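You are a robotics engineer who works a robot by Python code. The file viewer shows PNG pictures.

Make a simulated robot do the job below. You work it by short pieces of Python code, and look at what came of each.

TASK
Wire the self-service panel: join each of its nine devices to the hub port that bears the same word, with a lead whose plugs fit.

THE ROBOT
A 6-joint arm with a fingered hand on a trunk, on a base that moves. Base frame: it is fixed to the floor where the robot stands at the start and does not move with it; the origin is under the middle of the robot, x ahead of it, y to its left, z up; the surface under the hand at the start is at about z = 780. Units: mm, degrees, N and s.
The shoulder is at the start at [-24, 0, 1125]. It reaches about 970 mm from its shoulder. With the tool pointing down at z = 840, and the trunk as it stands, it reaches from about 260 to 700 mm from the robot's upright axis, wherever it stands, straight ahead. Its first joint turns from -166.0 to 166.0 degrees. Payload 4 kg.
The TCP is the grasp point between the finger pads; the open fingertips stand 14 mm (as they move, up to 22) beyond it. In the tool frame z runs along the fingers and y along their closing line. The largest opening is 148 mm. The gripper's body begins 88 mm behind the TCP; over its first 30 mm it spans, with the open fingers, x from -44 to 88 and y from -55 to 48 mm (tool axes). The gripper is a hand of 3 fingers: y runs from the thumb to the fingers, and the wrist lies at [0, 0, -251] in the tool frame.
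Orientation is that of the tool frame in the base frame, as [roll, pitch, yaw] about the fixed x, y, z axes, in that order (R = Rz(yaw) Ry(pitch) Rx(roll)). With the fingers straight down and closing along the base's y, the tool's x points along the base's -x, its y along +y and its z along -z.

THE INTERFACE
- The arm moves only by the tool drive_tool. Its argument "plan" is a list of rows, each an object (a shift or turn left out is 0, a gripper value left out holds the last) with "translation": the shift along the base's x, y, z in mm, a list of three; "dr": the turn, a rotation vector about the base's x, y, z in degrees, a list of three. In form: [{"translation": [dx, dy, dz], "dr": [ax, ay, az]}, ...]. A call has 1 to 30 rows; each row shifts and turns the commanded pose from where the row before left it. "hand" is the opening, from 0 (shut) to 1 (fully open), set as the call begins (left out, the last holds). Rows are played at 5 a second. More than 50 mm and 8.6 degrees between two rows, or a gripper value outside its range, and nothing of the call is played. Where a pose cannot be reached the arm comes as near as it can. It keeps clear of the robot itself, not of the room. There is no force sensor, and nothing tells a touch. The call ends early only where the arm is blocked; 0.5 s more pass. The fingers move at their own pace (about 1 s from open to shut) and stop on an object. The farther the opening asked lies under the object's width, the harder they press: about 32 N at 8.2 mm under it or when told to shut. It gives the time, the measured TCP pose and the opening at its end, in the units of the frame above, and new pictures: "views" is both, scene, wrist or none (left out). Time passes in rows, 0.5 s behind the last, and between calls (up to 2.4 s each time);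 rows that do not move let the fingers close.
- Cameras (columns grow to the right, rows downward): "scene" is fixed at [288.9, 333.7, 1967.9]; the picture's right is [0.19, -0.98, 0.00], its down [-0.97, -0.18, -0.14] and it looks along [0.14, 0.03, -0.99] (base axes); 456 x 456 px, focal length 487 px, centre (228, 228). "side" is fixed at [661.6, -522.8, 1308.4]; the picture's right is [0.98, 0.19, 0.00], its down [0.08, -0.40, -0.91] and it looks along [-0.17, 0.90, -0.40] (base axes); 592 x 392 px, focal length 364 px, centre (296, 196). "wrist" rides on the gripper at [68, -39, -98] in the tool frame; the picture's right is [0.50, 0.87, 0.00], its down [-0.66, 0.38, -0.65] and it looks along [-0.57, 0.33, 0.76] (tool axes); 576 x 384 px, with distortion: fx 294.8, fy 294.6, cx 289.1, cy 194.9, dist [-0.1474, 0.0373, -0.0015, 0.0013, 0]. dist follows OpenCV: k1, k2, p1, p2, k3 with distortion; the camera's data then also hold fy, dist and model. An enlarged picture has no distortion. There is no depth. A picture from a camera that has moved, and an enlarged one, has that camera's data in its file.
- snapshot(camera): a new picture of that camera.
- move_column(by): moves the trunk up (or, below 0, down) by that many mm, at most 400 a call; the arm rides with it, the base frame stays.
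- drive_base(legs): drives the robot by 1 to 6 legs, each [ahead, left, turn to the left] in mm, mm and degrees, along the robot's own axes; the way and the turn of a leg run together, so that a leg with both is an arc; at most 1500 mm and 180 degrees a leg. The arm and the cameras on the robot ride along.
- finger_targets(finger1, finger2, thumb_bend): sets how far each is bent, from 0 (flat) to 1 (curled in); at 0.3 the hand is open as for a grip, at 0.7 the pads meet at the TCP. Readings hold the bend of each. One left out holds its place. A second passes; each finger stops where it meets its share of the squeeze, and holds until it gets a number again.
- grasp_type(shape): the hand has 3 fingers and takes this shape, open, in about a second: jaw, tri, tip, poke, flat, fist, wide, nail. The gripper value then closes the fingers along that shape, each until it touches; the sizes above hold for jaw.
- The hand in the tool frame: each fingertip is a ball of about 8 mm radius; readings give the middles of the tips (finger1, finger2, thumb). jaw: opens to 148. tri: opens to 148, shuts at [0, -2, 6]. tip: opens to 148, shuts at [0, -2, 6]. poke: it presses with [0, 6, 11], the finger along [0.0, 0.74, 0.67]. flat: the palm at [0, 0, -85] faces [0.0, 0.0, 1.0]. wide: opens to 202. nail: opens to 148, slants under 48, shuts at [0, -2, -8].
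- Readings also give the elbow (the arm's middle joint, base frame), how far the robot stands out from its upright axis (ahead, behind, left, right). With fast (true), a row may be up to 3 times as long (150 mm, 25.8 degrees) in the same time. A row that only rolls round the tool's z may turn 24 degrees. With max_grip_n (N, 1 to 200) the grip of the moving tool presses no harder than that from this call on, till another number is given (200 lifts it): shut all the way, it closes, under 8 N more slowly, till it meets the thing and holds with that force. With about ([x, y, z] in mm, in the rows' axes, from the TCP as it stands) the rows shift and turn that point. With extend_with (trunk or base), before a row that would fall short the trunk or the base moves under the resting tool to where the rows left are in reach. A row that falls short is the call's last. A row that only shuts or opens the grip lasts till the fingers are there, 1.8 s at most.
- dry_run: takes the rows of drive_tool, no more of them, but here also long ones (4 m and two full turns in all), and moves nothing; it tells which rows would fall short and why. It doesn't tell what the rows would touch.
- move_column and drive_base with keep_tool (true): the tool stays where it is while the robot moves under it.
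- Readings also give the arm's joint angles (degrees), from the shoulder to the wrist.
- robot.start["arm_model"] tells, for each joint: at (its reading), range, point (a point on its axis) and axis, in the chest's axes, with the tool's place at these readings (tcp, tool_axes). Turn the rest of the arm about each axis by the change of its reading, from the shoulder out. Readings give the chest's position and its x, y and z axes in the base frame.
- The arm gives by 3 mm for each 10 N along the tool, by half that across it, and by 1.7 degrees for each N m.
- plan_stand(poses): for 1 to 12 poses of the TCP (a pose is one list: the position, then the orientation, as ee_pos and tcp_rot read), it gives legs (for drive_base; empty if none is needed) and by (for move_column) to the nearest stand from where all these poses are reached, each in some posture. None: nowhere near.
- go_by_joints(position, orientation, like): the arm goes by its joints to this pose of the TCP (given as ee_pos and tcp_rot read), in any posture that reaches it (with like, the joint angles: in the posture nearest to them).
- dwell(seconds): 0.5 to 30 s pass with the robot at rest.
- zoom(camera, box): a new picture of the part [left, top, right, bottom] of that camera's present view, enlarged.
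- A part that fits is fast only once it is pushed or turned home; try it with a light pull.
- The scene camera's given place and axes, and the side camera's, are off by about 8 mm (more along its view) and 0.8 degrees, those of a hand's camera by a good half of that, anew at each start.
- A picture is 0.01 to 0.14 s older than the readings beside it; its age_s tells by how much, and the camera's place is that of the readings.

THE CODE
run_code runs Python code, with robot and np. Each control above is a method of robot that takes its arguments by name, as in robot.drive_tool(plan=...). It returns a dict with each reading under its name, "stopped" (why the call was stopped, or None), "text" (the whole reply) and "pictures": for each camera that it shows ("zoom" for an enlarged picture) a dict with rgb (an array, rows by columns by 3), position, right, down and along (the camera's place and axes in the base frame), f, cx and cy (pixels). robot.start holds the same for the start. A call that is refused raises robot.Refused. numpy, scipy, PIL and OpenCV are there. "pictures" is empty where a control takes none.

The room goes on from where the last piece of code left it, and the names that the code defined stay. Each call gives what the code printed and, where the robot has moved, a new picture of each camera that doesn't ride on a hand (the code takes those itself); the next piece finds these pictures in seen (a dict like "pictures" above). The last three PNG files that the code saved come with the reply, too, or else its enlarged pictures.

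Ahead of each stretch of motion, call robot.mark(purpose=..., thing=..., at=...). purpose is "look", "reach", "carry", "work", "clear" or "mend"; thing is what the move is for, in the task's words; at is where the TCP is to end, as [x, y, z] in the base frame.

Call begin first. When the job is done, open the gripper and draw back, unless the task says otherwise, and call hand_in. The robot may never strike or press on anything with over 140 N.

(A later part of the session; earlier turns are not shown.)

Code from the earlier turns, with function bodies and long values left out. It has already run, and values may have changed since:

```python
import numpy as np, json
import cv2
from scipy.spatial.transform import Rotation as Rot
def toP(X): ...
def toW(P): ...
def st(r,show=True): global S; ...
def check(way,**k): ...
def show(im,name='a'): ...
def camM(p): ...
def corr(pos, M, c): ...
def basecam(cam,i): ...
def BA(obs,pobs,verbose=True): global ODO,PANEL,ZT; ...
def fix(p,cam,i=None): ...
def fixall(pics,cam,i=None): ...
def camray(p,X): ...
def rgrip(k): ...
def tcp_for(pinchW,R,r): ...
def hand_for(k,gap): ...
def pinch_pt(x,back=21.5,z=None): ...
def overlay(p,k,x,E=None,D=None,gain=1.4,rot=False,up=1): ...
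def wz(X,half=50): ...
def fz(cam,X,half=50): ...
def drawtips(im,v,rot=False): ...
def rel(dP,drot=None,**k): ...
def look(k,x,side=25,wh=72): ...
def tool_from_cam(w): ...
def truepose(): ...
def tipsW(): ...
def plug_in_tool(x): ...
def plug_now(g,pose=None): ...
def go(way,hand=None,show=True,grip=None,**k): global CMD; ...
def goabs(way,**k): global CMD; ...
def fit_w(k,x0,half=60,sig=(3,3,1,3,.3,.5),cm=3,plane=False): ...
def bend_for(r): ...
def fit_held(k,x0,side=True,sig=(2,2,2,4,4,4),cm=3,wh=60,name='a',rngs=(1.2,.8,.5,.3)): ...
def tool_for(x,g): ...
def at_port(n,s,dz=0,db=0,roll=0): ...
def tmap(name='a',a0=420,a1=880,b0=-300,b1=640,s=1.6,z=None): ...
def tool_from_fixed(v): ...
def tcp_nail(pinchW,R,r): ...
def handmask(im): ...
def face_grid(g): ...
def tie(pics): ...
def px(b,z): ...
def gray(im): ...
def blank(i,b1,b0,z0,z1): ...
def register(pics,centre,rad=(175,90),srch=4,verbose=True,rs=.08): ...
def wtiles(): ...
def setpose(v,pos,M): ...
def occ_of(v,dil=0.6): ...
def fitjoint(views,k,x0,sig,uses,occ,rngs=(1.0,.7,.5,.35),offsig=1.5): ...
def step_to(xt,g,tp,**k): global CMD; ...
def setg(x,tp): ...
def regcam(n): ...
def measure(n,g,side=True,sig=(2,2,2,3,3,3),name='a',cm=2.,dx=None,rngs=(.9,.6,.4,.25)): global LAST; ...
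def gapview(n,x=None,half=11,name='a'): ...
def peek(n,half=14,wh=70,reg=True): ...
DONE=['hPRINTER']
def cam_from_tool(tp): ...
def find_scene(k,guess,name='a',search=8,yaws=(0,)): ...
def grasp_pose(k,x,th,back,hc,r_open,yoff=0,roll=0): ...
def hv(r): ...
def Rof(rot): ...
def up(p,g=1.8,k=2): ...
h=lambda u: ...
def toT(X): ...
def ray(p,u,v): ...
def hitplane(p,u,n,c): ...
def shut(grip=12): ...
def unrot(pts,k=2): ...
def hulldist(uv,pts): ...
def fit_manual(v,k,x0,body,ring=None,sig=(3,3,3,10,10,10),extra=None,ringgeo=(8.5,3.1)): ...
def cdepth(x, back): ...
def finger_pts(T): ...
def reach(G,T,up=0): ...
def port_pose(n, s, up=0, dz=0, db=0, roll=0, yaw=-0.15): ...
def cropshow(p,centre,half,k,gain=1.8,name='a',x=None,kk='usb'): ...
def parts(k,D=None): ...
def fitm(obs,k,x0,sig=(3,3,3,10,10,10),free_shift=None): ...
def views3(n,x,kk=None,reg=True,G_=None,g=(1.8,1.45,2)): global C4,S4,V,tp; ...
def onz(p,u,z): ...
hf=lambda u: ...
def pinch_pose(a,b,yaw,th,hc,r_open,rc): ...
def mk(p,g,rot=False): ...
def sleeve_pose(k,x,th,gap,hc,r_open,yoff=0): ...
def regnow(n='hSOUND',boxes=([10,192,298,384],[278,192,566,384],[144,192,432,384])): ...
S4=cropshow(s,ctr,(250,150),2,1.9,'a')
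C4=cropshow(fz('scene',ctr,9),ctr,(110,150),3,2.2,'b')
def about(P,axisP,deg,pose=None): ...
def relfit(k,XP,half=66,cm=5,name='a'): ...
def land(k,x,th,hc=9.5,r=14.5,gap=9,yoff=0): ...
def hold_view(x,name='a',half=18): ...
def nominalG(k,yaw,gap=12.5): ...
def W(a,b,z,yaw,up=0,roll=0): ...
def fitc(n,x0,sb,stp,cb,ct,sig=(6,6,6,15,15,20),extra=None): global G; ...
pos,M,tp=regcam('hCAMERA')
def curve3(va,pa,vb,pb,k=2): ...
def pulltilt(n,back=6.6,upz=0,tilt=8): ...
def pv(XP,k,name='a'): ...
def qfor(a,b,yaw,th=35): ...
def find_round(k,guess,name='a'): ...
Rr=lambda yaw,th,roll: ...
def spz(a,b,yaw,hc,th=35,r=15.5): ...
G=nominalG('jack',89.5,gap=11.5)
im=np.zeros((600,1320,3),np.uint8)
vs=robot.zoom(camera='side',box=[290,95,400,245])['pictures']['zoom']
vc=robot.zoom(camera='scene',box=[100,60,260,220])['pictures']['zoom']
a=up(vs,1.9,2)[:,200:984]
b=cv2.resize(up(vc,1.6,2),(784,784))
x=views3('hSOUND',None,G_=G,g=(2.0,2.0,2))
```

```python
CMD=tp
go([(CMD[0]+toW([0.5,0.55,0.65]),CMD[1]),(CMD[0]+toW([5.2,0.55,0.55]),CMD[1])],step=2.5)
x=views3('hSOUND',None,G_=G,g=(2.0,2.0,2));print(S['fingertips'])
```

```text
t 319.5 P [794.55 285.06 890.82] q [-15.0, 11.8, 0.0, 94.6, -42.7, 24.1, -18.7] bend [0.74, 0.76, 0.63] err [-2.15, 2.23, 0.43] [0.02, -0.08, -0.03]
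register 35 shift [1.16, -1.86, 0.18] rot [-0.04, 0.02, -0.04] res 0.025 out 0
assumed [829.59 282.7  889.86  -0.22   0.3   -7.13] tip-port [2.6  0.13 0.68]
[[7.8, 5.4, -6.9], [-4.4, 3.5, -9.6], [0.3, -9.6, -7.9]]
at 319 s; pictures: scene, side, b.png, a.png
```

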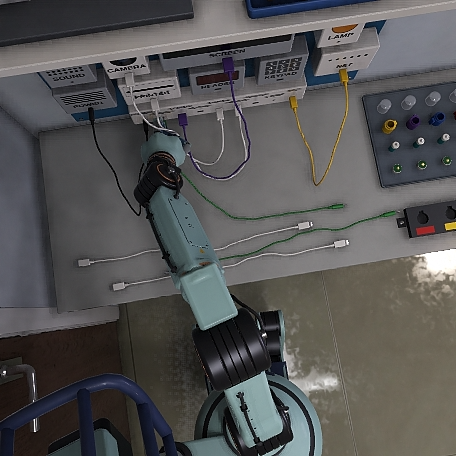

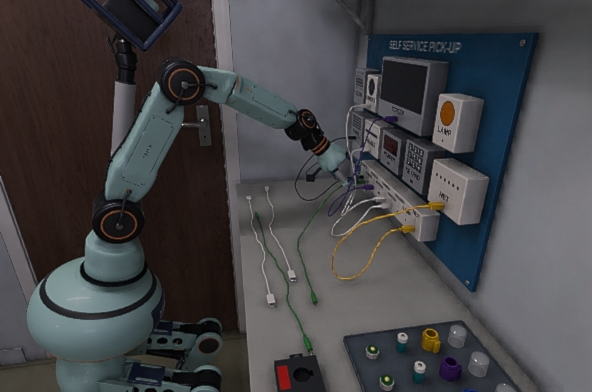

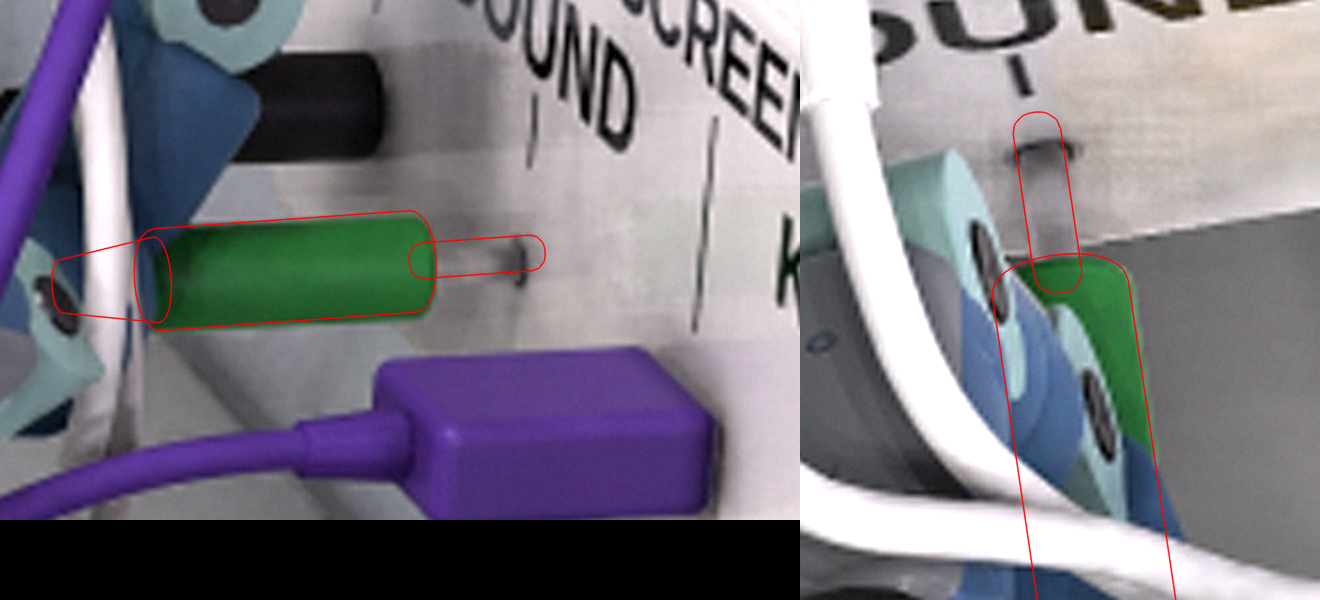

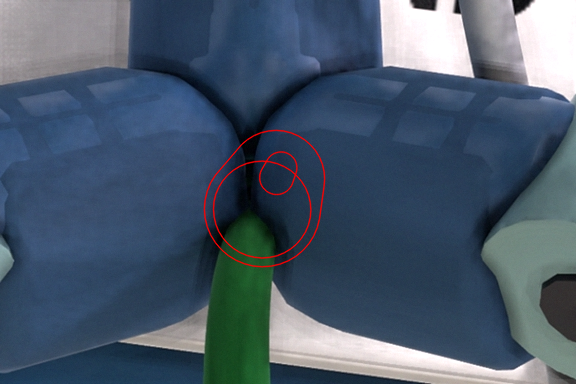

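```python
rel([14.5,-0.3,-1.6],step=3.5)
x=views3('hSOUND',port_pose('hSOUND',-12.5),g=(2.0,2.0,2))
print(toP(tp[0]),toP(tp[0]-CMD[0]),plug_now(G,tp),S['fingertips'])
```

```text
t 320.9 P [806.97 284.53 890.26] q [-14.6, 13.6, 0.0, 91.9, -40.8, 24.7, -20.8] bend [0.74, 0.76, 0.63] err [-4.24, 2.0, 1.48] [0.06, 0.04, -0.08]
register 32 shift [0.25, -1.44, -0.04] rot [-0.03, 0.02, -0.07] res 0.023 out 0
assumed [839.49 282.55 889.24  -0.15   0.     0.  ] tip-port [12.5 -0.   0. ]
[807.23 283.14 890.28] [-3.98  0.61  1.5 ] [841.1  282.55 888.98  -0.27   0.17  -7.12] [[8.0, 5.5, -8.0], [-4.4, 3.5, -9.6], [0.3, -9.6, -7.9]]
at 321 s; pictures: scene, side, b.png, a.png
```

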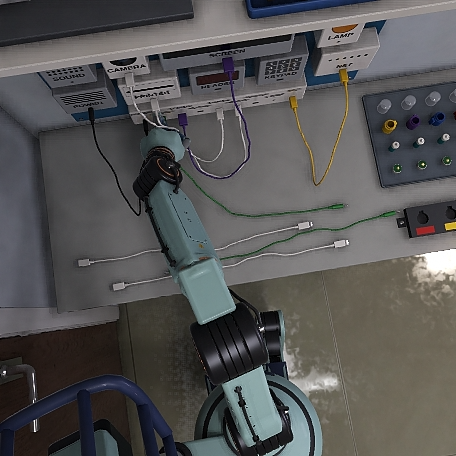

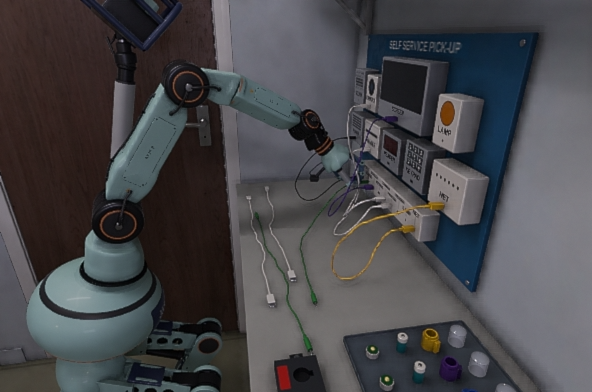

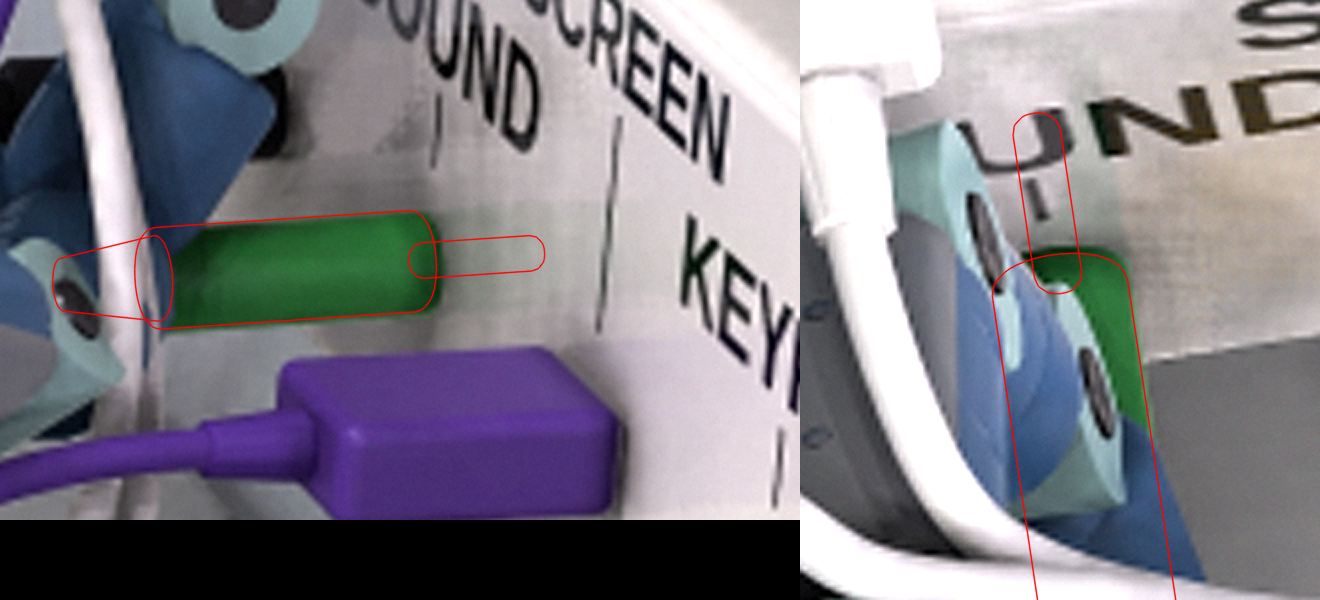

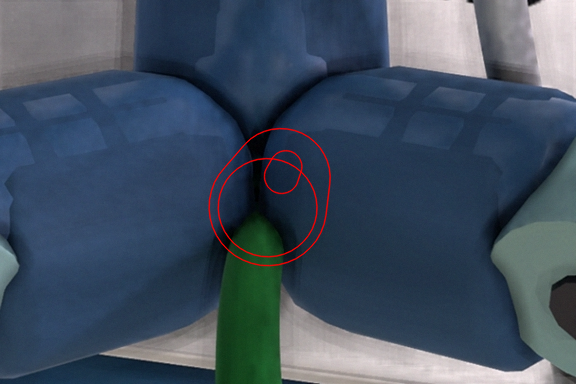

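```python
t_=pulltilt('hSOUND',6.0,1.5,tilt=0)
print(toP(t_[0]),S['fingertips'])
tmap('a')
```

```text
register 32 shift [0.09, 0.07, -0.08] rot [-0.04, 0.02, -0.05] res 0.022 out 0
tcp-cmd [1.53 0.35 0.28]
[806.73 282.88 890.56] [[8.0, 5.5, -8.0], [-4.4, 3.5, -9.6], [0.3, -9.6, -7.9]]
at 322 s; pictures: scene, side, b.png, a.png
```

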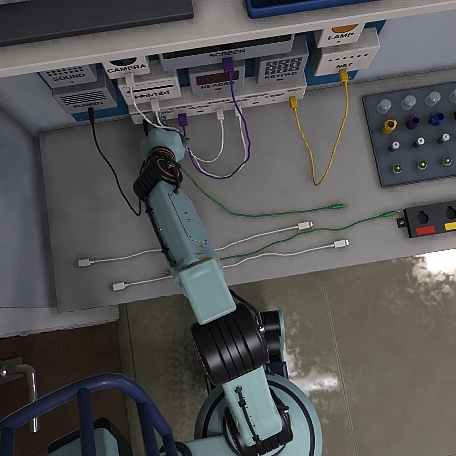

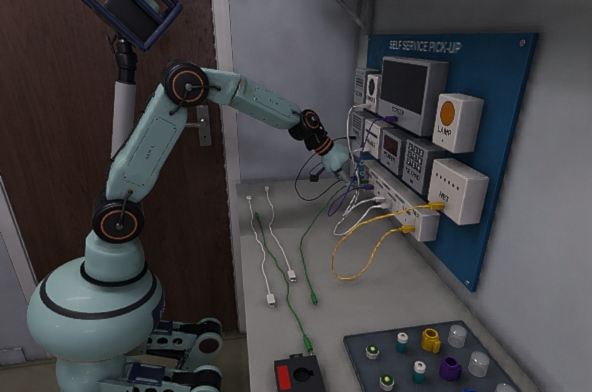

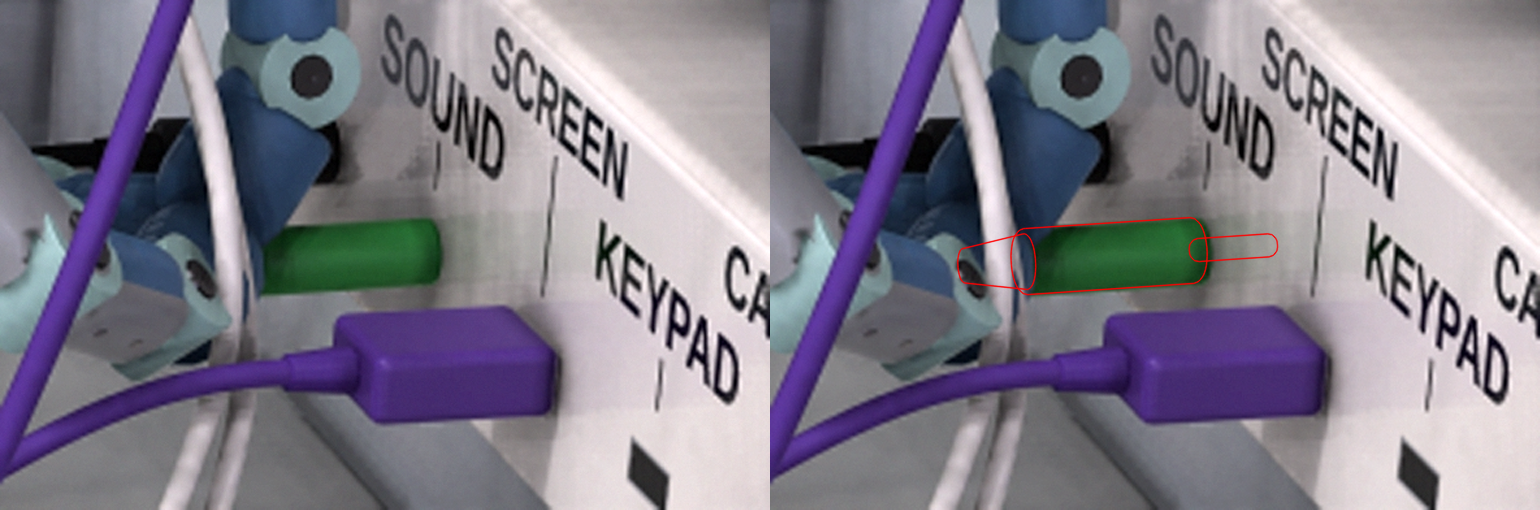

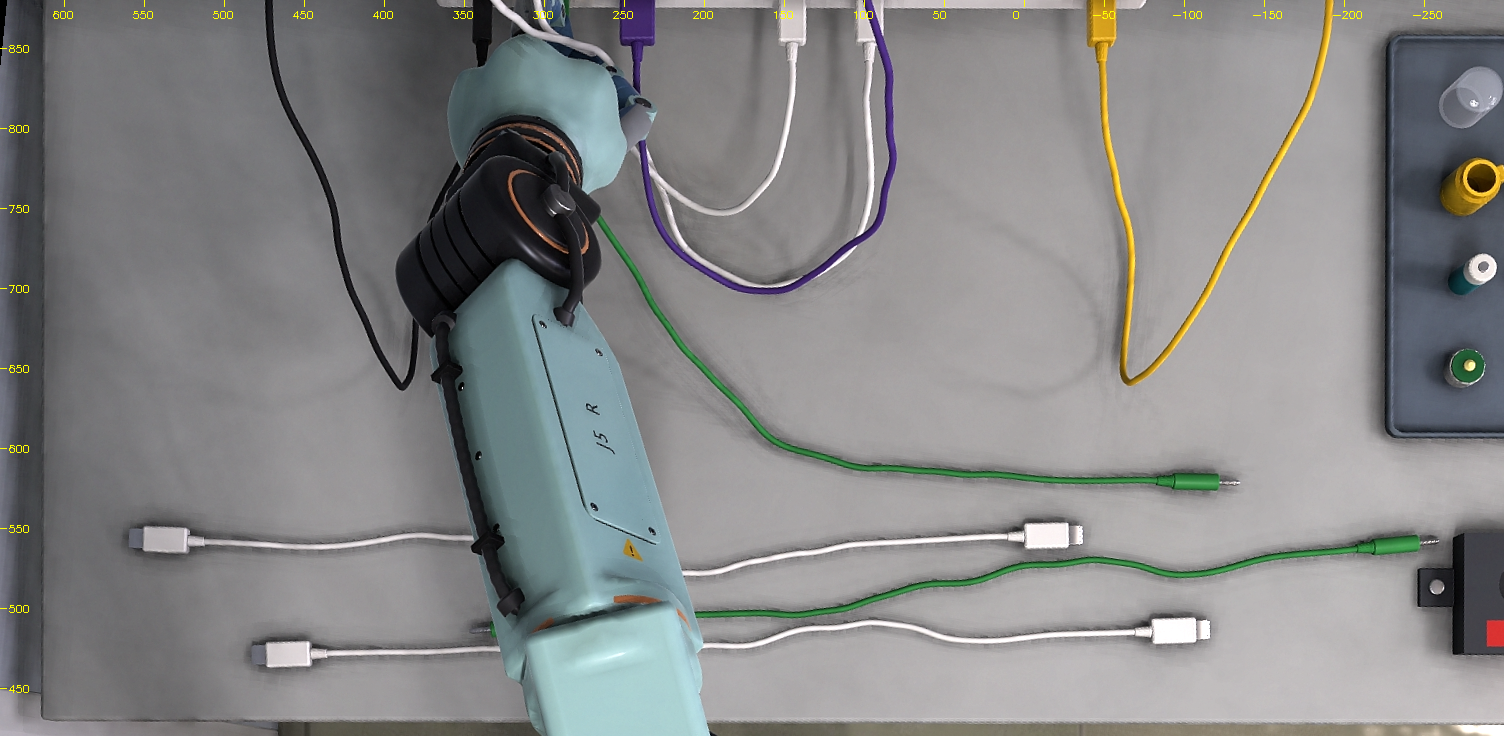

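```python
CMD=t_;DONE.append('hSOUND')
XP,im=find_round('jack',(579,-121,-91),name=None)
pg,Rg=sleeve_pose('jack',XP,35,20,9.5,14.5);pre=pg+toW([0,0,18])
p1=(CMD[0]+toW([-24,1,14]),CMD[1])
way=[p1,(toW([700,288,915]),Rr(0,41,-5)),(toW([610,275,915]),Rr(-14,38,-2)),(toW([572,150,895]),Rr(-55,35,0)),(toW([574,-25,838]),Rr(-86,35,0)),(pre,Rg)]
o=check(way,step=42,ang=7.5);np.set_printoptions(precision=1);print(o[::2]);np.set_printoptions(precision=2);print(toP(pre))
if o[:,6].max()<1 and abs(o[:,2:6]).max()<170 and abs(o[:,4]).min()>8 and abs(np.diff(o[:,3])).max()<25:
    robot.mark(purpose='clear',thing='green lead plug in hub port SOUND',at=[float(v) for v in p1[0]])
    go([p1],hand=hv(14.5),step=14)
    robot.mark(purpose='reach',thing='green lead for SOUND, second plug',at=[float(v) for v in pg])
    go(way[1:],step=42,ang=7.5)
    x=relfit('jack',XP)
    vs=robot.zoom(camera='side',box=[320,95,420,235])['pictures']['zoom'];show(up(vs,1.9,2),'b')
```

```text
scene [ 578.57 -120.83  784.27  -90.97   -0.      0.  ]
[[ -15.1    9.9   95.8  -42.2   24.7  -19.3    0.   787.8  283.7  902.8  616.2  299.9 1085.3]
 [ -18.8   -0.7  108.5  -46.2   26.9   -9.5    0.   708.2  288.1  914.9  542.9  304.6 1103. ]
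 [ -26.2  -10.1  119.8  -52.7   37.2   11.7    0.   618.8  282.   915.   466.7  320.8 1110.8]
 [ -25.2  -11.1  120.6  -52.1   44.3   22.2    0.   599.3  244.9  913.1  463.3  313.3 1112.6]
 [ -22.   -10.5  120.3  -50.6   49.8   31.2    0.   586.6  203.2  906.1  472.9  298.9 1108.4]
 [ -16.1   -9.4  119.9  -47.7   53.    37.7    0.   573.2  154.6  895.9  488.   271.1 1101.3]
 [  -6.1   -6.3  118.8  -45.9   52.5   41.7    0.   567.    86.1  878.2  511.8  219.  1083.8]
 [   6.     1.2  114.2  -43.9   50.4   44.     0.   572.1    2.9  849.6  549.7  145.1 1055.2]
 [  15.1    9.6  108.8  -43.1   47.3   45.1    0.   577.7  -69.7  813.2  577.2   74.2 1018.8]]
[579.2  -83.36 804.37]
t 322.6 P [781.81 283.63 904.3 ] q [-15.5, 9.0, 0.0, 96.6, -42.4, 25.0, -18.8] bend [0.72, 0.72, 0.6] err [-0.92, -0.25, -0.26] [0.15, 0.07, -0.03]
t 326.3 P [576.76 -82.21 804.85] q [16.6, 11.1, 0.0, 107.9, -42.6, 46.6, 45.0] bend [0.72, 0.72, 0.6] err [-2.44, 1.15, 0.48] [0.35, -0.2, -0.24]
plug in the command frame [ 579.93 -118.3   785.83  -90.31    0.37    0.01] minus scene [1.37 2.53 1.56 0.66] 47
at 326 s; pictures: scene, side, a.png, b.png
```

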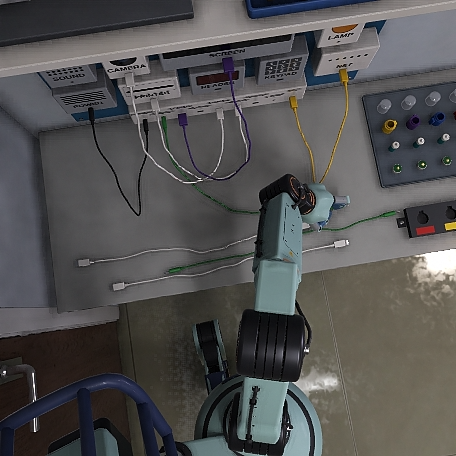

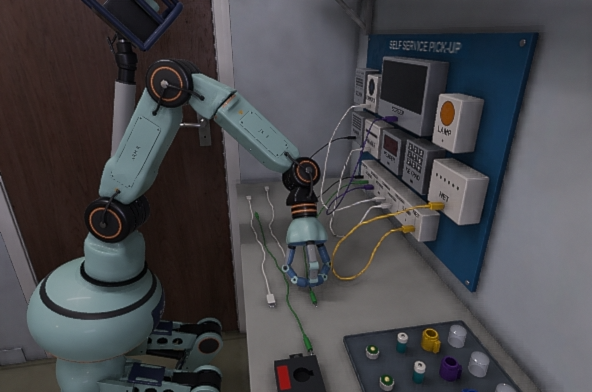

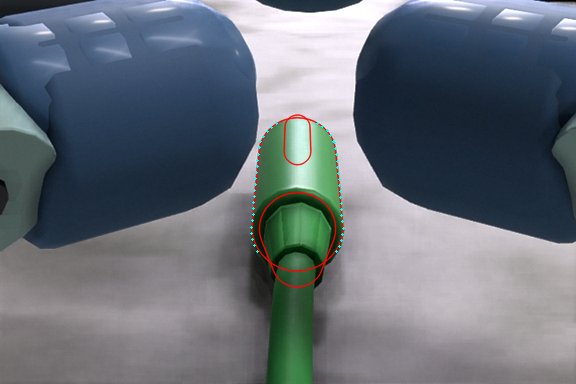

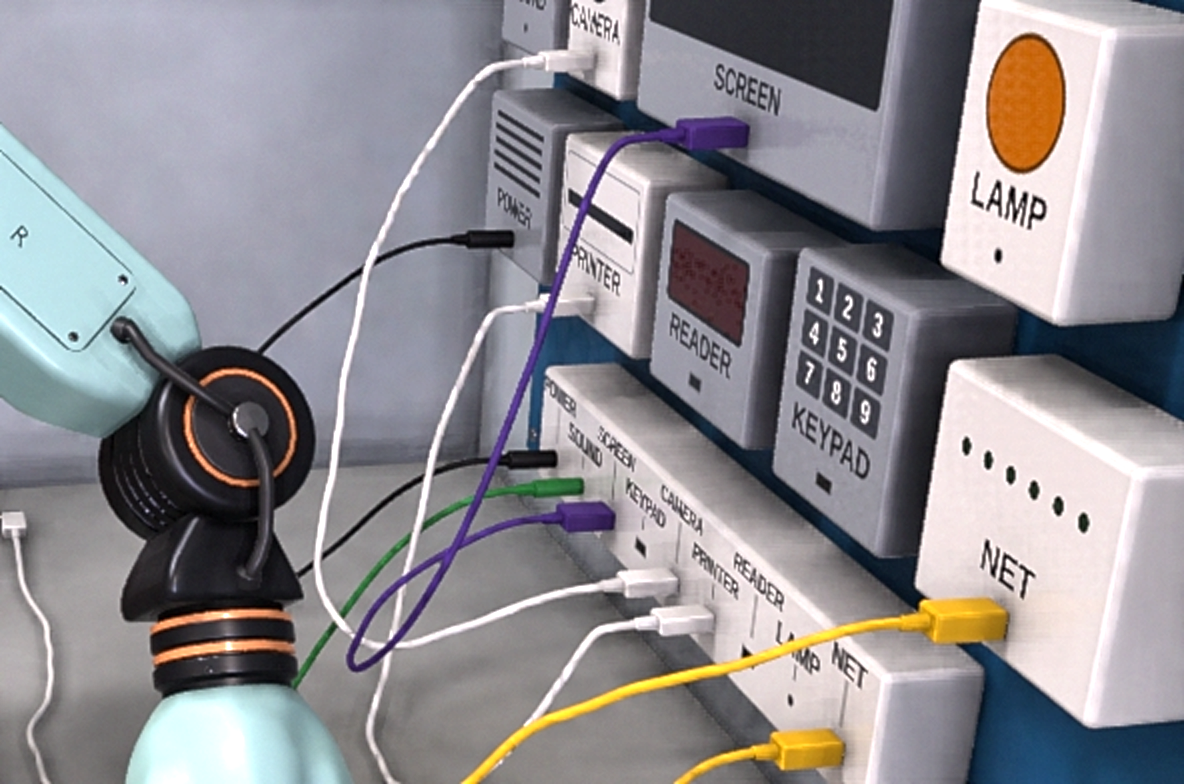

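```python
go(land('jack',x,35,hc=9.0,gap=9.3,yoff=0),step=6,ang=3.5)
shut(12)
pv(XP,'jack')
```

```text
t 327.7 P [577.36 -91.33 786.32] q [17.5, 13.0, 0.0, 108.5, -44.4, 43.9, 46.3] bend [0.72, 0.72, 0.6] err [-2.72, 0.19, -0.25] [0.28, -0.21, -0.3]
t 328.5 tips [[8.8, 7.2, -8.2], [-4.9, 3.3, -11.4], [0.0, -9.2, -8.2]] [0.73, 0.76, 0.63] None
f2-f1 14.6 f2-th 13.8 f1-th 18.6 [-2.54  0.02 -0.62]
at 329 s; pictures: scene, side, a.png
```

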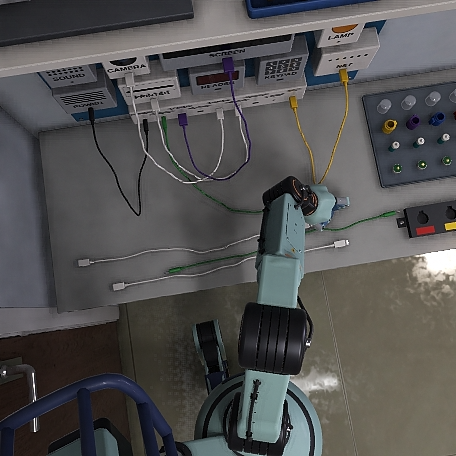

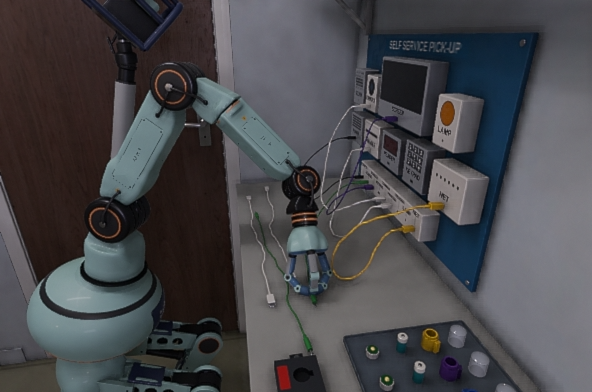

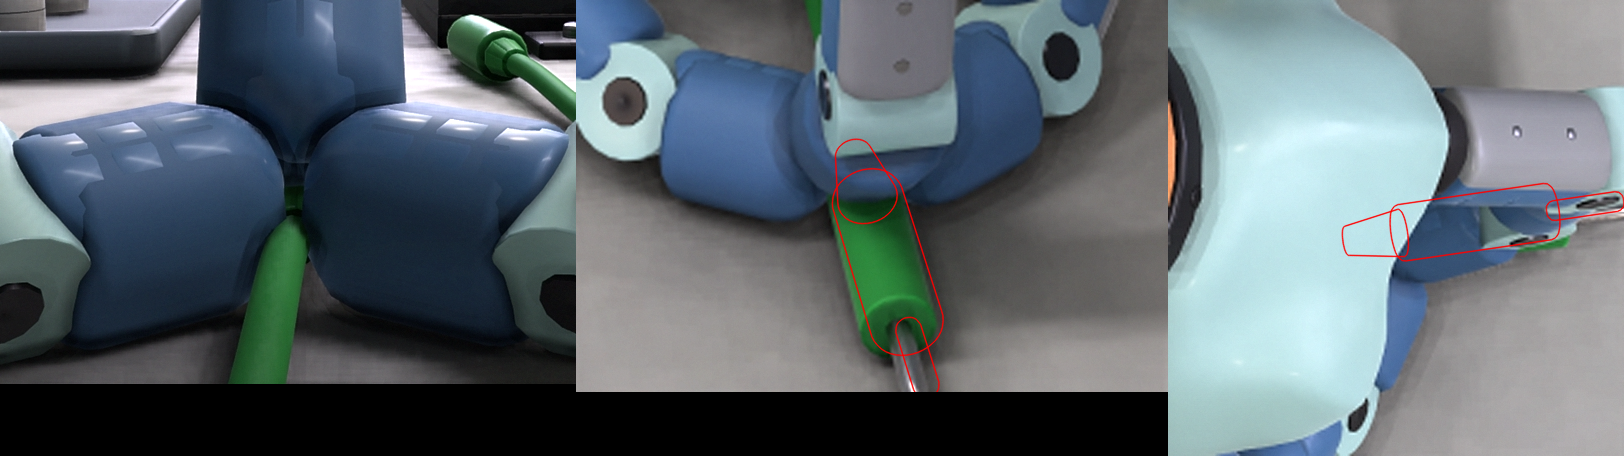

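```python
G=nominalG('jack',x[3],gap=12.0)
robot.mark(purpose='carry',thing='green lead, second plug to device SOUND',at=[float(v) for v in tool_for(port_pose('SOUND',16),G)[0]])
rel([-1,4,22],step=9)
hold_view(plug_now(G,CMD));T=np.array(S['fingertips']);print(T.tolist())
way=[W(575,-75,890,-82),W(592,60,1010,-55),W(628,275,1108,-18,0,-2),W(742,408,1122,-2,0,-7),tool_for(port_pose('SOUND',16,0,roll=-8),G)]
o=check(way+[tool_for(port_pose('SOUND',-20,0,roll=-8,yaw=5,up=-3),G)],step=32,ang=6);np.set_printoptions(precision=1);print(o[::2],o[-1]);np.set_printoptions(precision=2)
vs=robot.zoom(camera='side',box=[300,150,400,250])['pictures']['zoom'];vc=robot.zoom(camera='scene',box=[130,100,250,220])['pictures']['zoom']
a=up(vs,1.9,2)[:,200:984];b=cv2.resize(up(vc,1.6,2),(784,784));show(np.concatenate([a,b],1),'b')
```

```text
t 329.6 P [578.16 -86.72 808.61] q [17.2, 10.7, 0.0, 107.9, -42.4, 46.2, 43.8] bend [0.73, 0.76, 0.63] err [-0.91, 0.81, 0.04] [0.33, -0.2, -0.34]
[[7.7, 6.4, -7.6], [-4.9, 3.3, -11.4], [0.0, -9.2, -8.2]]
Traceback (most recent call last):
  File "code259", line 6, in <module>
    o=check(way+[tool_for(port_pose('SOUND',-20,0,roll=-8,yaw=5,up=-3),G)],step=32,ang=6);np.set_printoptions(precision=1);print(o[::2],o[-1]);np.set_printoptions(precision=2)
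                          ~~~~~~~~~^^^^^^^^^^^^^^^^^^^^^^^^^^^^^^^^^^^
TypeError: port_pose() got multiple values for argument 'up'
at 330 s; pictures: scene, side, a.png
```

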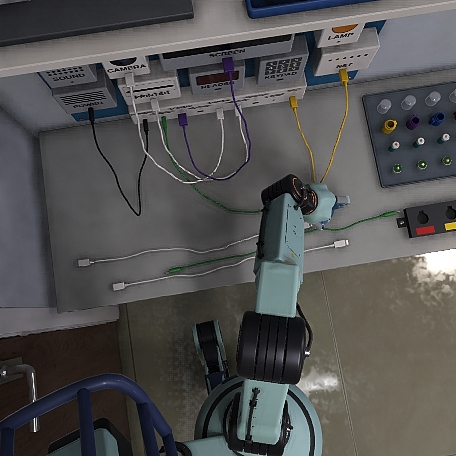

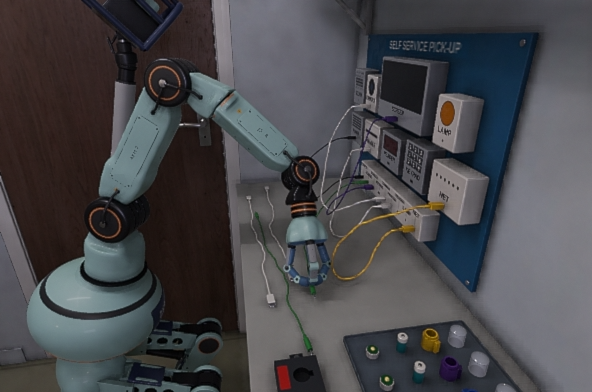

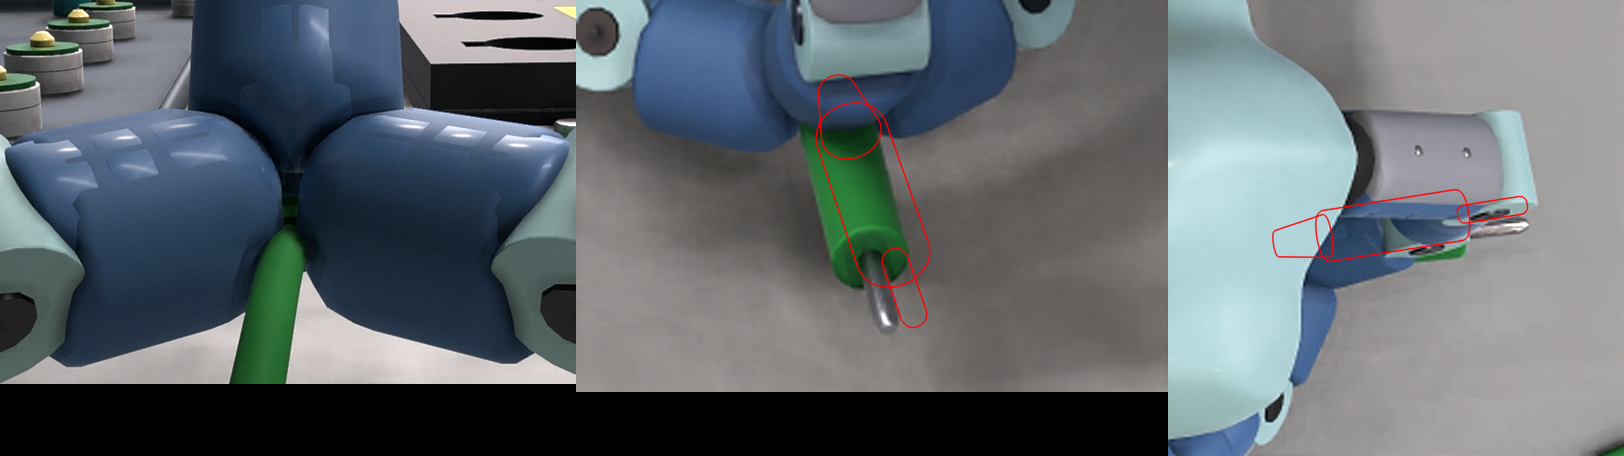

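```python
o=check(way+[tool_for(port_pose('SOUND',-20,-3,roll=-8,yaw=5),G)],step=32,ang=6);np.set_printoptions(precision=1);print(o[::2],o[-1]);np.set_printoptions(precision=2)
vs=robot.zoom(camera='side',box=[300,150,400,250])['pictures']['zoom'];vc=robot.zoom(camera='scene',box=[130,100,250,220])['pictures']['zoom']
a=up(vs,1.9,2)[:,200:984];b=cv2.resize(up(vc,1.6,2),(784,784));show(np.concatenate([a,b],1),'b')
```

```text
[[  16.8    8.8  108.2  -42.1   47.    41.5    0.   577.   -81.   824.6  574.    63.  1030.2]
 [  14.2    1.   109.2  -39.3   50.5   33.9    0.   571.6  -52.3  879.3  554.9   90.7 1084.9]
 [  10.2   -6.2  110.   -37.4   53.    25.7    0.   569.4  -15.2  926.8  531.8  123.8 1132.4]
 [   4.2  -12.   109.3  -35.9   56.4   18.5    0.   570.6   30.7  970.2  510.7  161.6 1175.8]
 [  -3.2  -15.9  107.2  -35.4   60.3   12.9    0.   573.8   80.2 1007.7  493.3  199.6 1213.3]
 [ -11.7  -18.1  104.2  -35.7   64.3    7.8    0.   576.5  132.3 1041.7  477.1  237.2 1247. ]
 [ -21.3  -18.4   99.7  -36.6   68.8    3.5    0.   579.4  188.8 1074.1  464.1  276.  1279.2]
 [ -29.7  -16.5   94.2  -37.1   71.8   -1.3    0.   587.2  245.6 1099.1  459.3  312.7 1304.4]
 [ -35.3  -12.1   88.   -37.1   72.7   -6.5    0.   604.9  299.2 1111.6  469.1  348.4 1316.8]
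 [ -38.4   -3.6   77.3  -37.4   74.5  -11.4    0.   641.9  351.  1118.6  502.6  392.7 1323.2]
 [ -38.6    6.6   63.   -35.8   76.3  -19.9    0.   689.6  394.7 1122.8  547.5  428.5 1327. ]
 [ -36.9   18.4   44.5  -33.4   80.1  -28.9    0.   741.7  421.2 1122.1  598.3  450.7 1325.9]
 [ -31.9   35.9   12.1  -27.3   89.6  -44.3   14.9  804.2  424.2 1121.8  665.9  445.1 1330.2]] [ -30.5   36.    12.1  -25.2   88.4  -46.7   23.6  816.5  422.  1122.9  681.4  438.9 1333.8]
at 330 s; pictures: b.png
```

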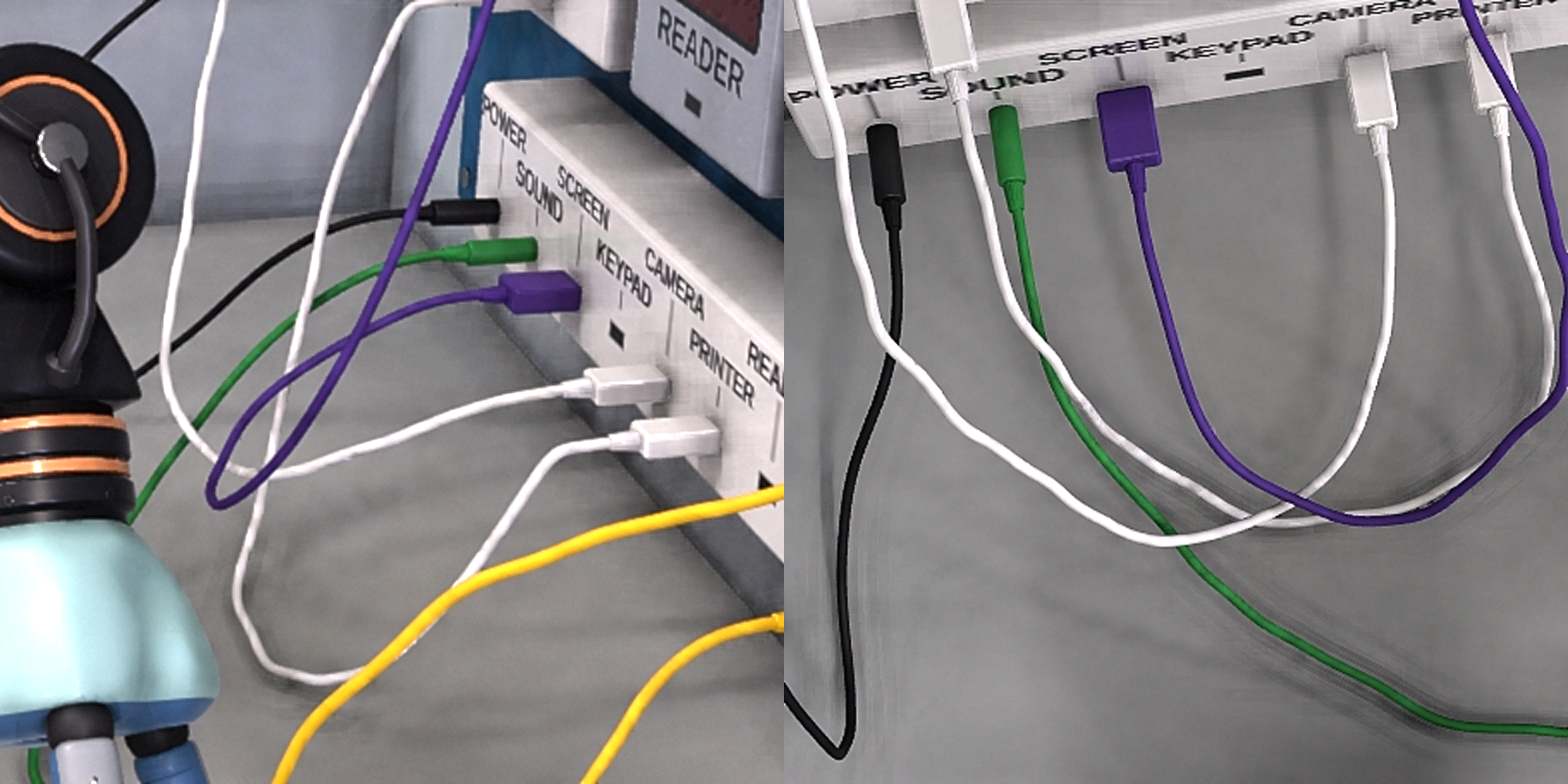

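```python
p0,R0=truepose();off=p0-CMD[0]
r=st(robot.move_column(by=120));print(r['text'][:300]);print(S['chest position'],S['trunk travel left (down, up)'])
p1_,R1=truepose();print(toP(p1_-p0),np.degrees(Rot.from_matrix(R1@R0.T).as_rotvec()))
CMD=(CMD[0]+np.array([0,0,120.]),CMD[1])
print(toP(p1_-CMD[0]),S['fingertips'])
way=[W(590,60,1020,-60),W(628,275,1108,-18,0,-2),W(742,408,1122,-2,0,-7),tool_for(port_pose('SOUND',16,0,roll=-8),G)]
o=check(way+[tool_for(port_pose('SOUND',-20,-3,roll=-8,yaw=5),G)],step=32,ang=6);np.set_printoptions(precision=1);print(o[::2],o[-1]);np.set_printoptions(precision=2)
```

```text
t 331.6 P [577.14 -86.59 928.6 ] rot [160.7, 29.4, 74.9] q [16.1, 16.1, 0.0, 104.4, -43.1, 47.7, 44.5] bend [0.73, 0.76, 0.63] stopped None
time_s: 331.6
ee_pos: [570.4, 123.4, 928.6]
tcp_rot: [160.7, 29.4, 74.9]
opening: 2.5
shape: nail
bend: [0.73, 0.76, 0.63]
fingertips: [[7.7, 6.4, -7.6], [-4.9, 3.3, -11.4], [0.0, -9.2, -8.2]]
joint angles: [16.1, 16.1, 0.0, 104.4, -43.1, 47.7, 44.5]
elbow: [236.0, 247.9, 1334.3]
trunk travel left (
[7.7, 198.8, 1021.8] [-166.0, 151.0]
[ -1.14  -0.11 118.7 ] [ 0.07 -0.04  0.07]
[-2.05  0.7  -1.27] [[7.7, 6.4, -7.6], [-4.9, 3.3, -11.4], [0.0, -9.2, -8.2]]
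[[  14.4   14.2  106.   -43.8   47.5   43.6    0.   577.7  -72.1  937.4  571.7   71.8 1143. ]
 [   8.3    6.5  111.6  -44.6   47.2   40.     0.   574.   -15.8  968.5  543.7  125.  1174.1]
 [   1.4    0.3  114.7  -44.5   48.2   35.6    0.   572.9   40.4  998.   519.2  174.  1203.6]
 [  -5.9   -4.3  115.6  -44.1   49.8   30.5    0.   575.    96.4 1026.   498.9  218.7 1231.5]
 [ -13.4   -8.   115.1  -43.2   51.4   23.1    0.   577.1  153.1 1055.9  478.6  258.8 1261.1]
 [ -20.5   -9.9  112.6  -41.8   53.    15.     0.   581.2  209.9 1084.7  464.1  294.8 1289.8]
 [ -26.1   -9.2  108.7  -39.8   52.9    6.     0.   592.   265.5 1105.2  461.   326.1 1310.6]
 [ -30.7   -4.1  101.7  -39.3   53.9    0.5    0.   617.   319.5 1114.5  479.8  365.9 1319.5]
 [ -33.1    4.5   89.9  -38.2   56.    -6.2    0.   661.3  370.7 1120.8  520.7  409.1 1325.2]
 [ -33.1   13.4   76.7  -35.4   57.7  -15.8    0.   710.7  409.1 1123.3  567.8  439.2 1327.4]
 [ -30.9   24.4   59.1  -32.1   61.7  -23.9    0.   772.4  425.7 1120.7  628.6  454.8 1324.4]
 [ -27.    34.7   38.8  -23.4   69.3  -39.5    0.   816.5  422.  1122.9  681.4  438.9 1333.8]] [ -27.    34.7   38.8  -23.4   69.3  -39.5    0.   816.5  422.  1122.9  681.4  438.9 1333.8]
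at 332 s; pictures: scene, side
```

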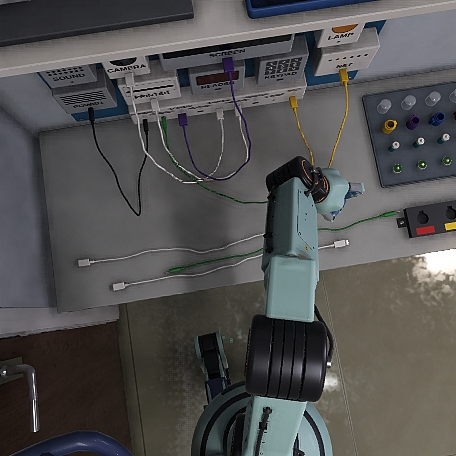

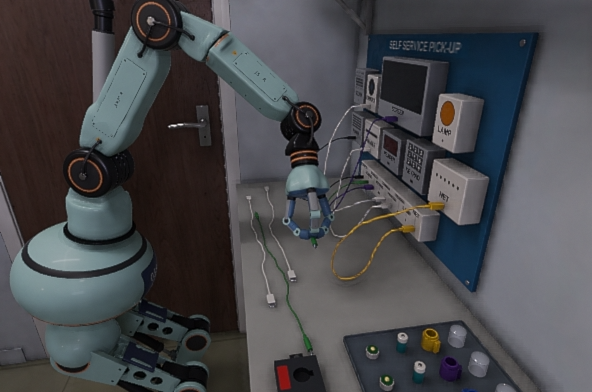

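```python
go(way,step=32,ang=6)
x=views3('SOUND',None,G_=G,g=(2.6,2.8,2));print(S['fingertips'])
```

```text
t 336.6 P [ 777.68  427.28 1121.14] q [-30.7, 25.6, 0.0, 56.7, -31.2, 62.5, -25.0] bend [0.73, 0.76, 0.63] err [-2.59, 1.37, 0.51] [0.52, 0.07, -0.14]
register 119 shift [1.3, -1.11, -0.28] rot [0.13, -0.05, -0.15] res 0.048 out 26
assumed [ 810.02  425.68 1119.2    -0.32   -0.2    -7.64] tip-port [-17.36  -0.    -0.18]
[[7.8, 6.4, -6.6], [-5.5, 2.6, -10.3], [0.6, -9.5, -7.2]]
at 337 s; pictures: scene, side, b.png, a.png
```

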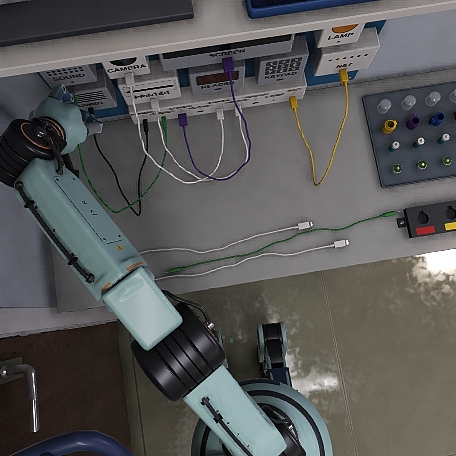

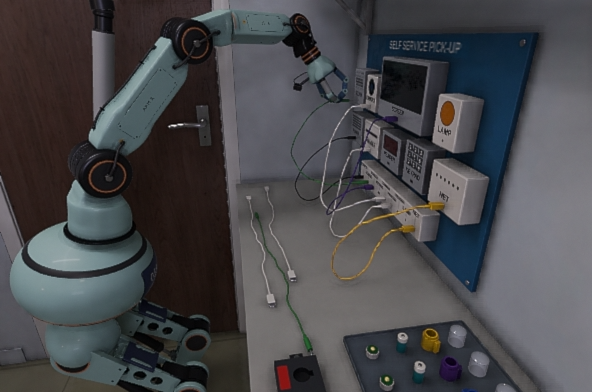

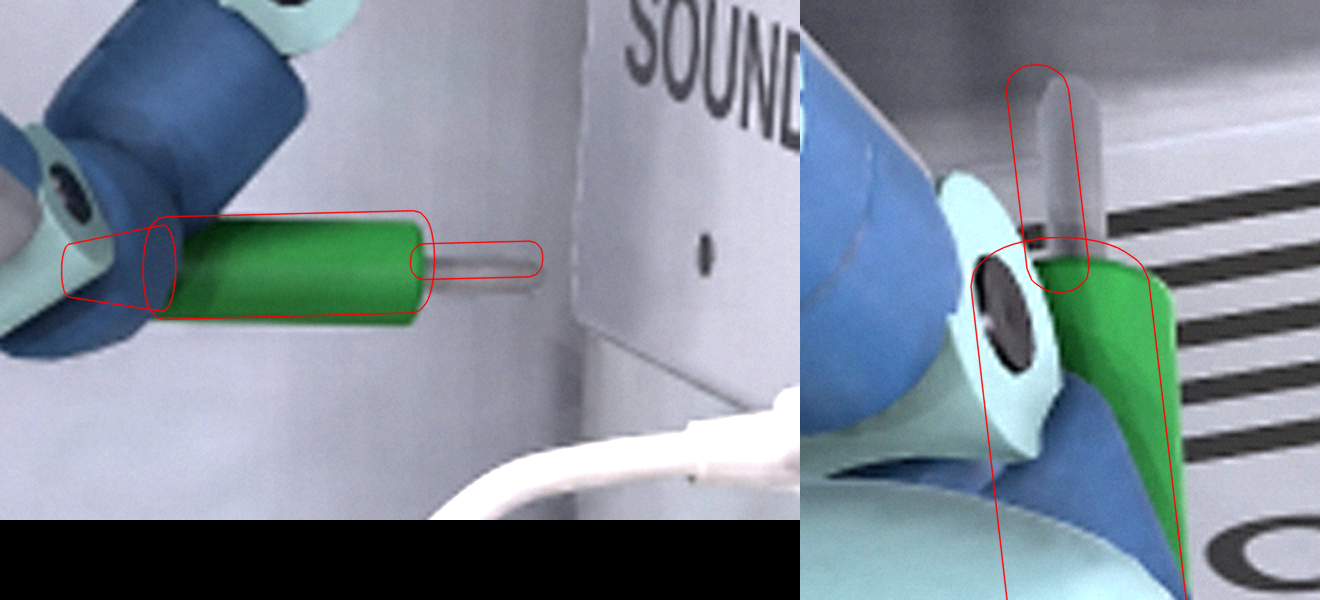

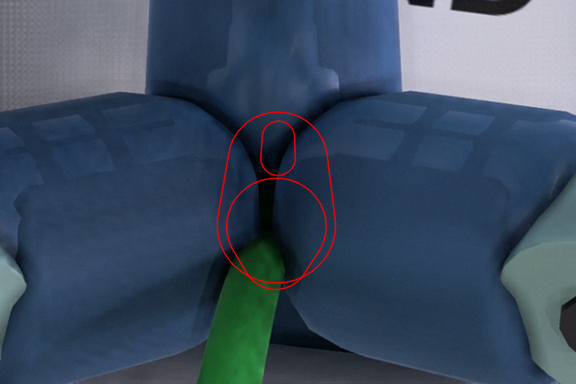

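```python
x=fitc('SOUND',x+[-1,-1.3,-.6,-3,-1,0],[(235,218),(320,220),(405,222),(426,272),(400,325),(300,323),(180,320)],
 [(450,256),(510,257),(450,290),(510,292)],
 [(1175,310),(1180,400),(1185,500),(1190,580),(1065,257),(1140,268)],[(1041,130),(1044,210),(1102,130),(1107,220)],sig=(6,6,6,15,15,.01))
im=np.zeros((600,1320,3),np.uint8);im[:520,:800]=overlay(S4,'jack',x,gain=2.4);im[:,800:]=overlay(C4,'jack',x,gain=2.5);show(im,'b')
```

```text
fit [ 809.03  424.67 1118.21   -2.38   -2.21   -7.64    0.01   -0.     -0.      0.01] sd [0.29 0.33 0.32 0.5  0.43 0.01] 
 res [0.3, 0.1, -0.1, 0.0, 0.5, 0.3, -0.1, -0.1, -0.0, -0.6, -0.2, 0.7, 0.4, -0.1, -0.3, -0.1, 0.1, -0.1, 0.4, -0.2, -0.4]
tips [[-37.3, 9.2, 4.3], [-31.6, -0.6, 13.1], [-38.5, -8.2, 3.8]] theta_eff 37.3 knuckles [-20.4 -18.9]
tip end - port [-18.37  -1.46  -1.61]
at 337 s; pictures: b.png
```

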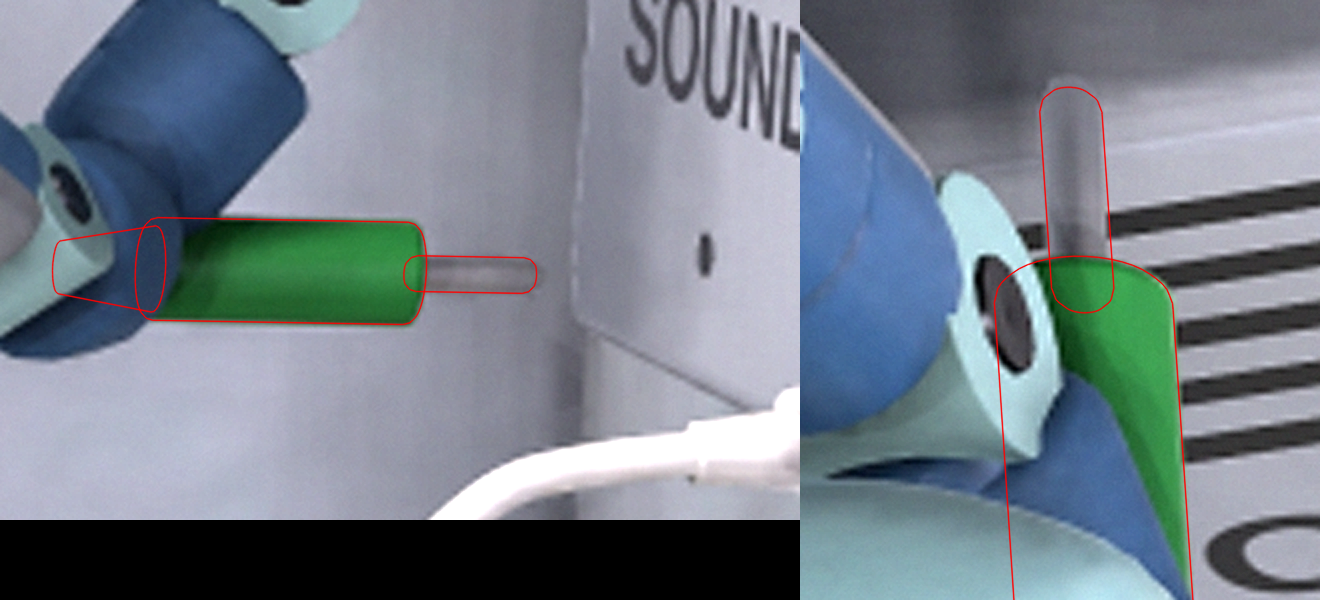

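```python
robot.mark(purpose='work',thing='green lead plug into device SOUND',at=[float(v) for v in tool_for(port_pose('SOUND',-12.5,roll=-8),G)[0]])
step_to(port_pose('SOUND',2.6,0,roll=-7.6),G,tp,step=4.5,ang=2.5)
x=views3('SOUND',None,G_=G,g=(2.4,2.5,2));print(S['fingertips'])
```

```text
t 338.2 P [ 792.82  425.31 1119.92] q [-29.8, 25.9, 0.0, 57.3, -31.9, 58.6, -27.0] bend [0.73, 0.76, 0.63] err [-1.74, -0.52, -0.65] [-0.42, -0.22, 0.43]
register 91 shift [1.15, -0.22, 0.66] rot [-0.01, -0.14, -0.03] res 0.04 out 24
assumed [ 824.21  424.74 1119.56    0.15    0.25   -8.07] tip-port [-3.16 -0.84  0.27]
[[7.8, 6.4, -6.6], [-5.5, 2.6, -10.3], [0.6, -9.5, -7.2]]
at 338 s; pictures: scene, side, b.png, a.png
```

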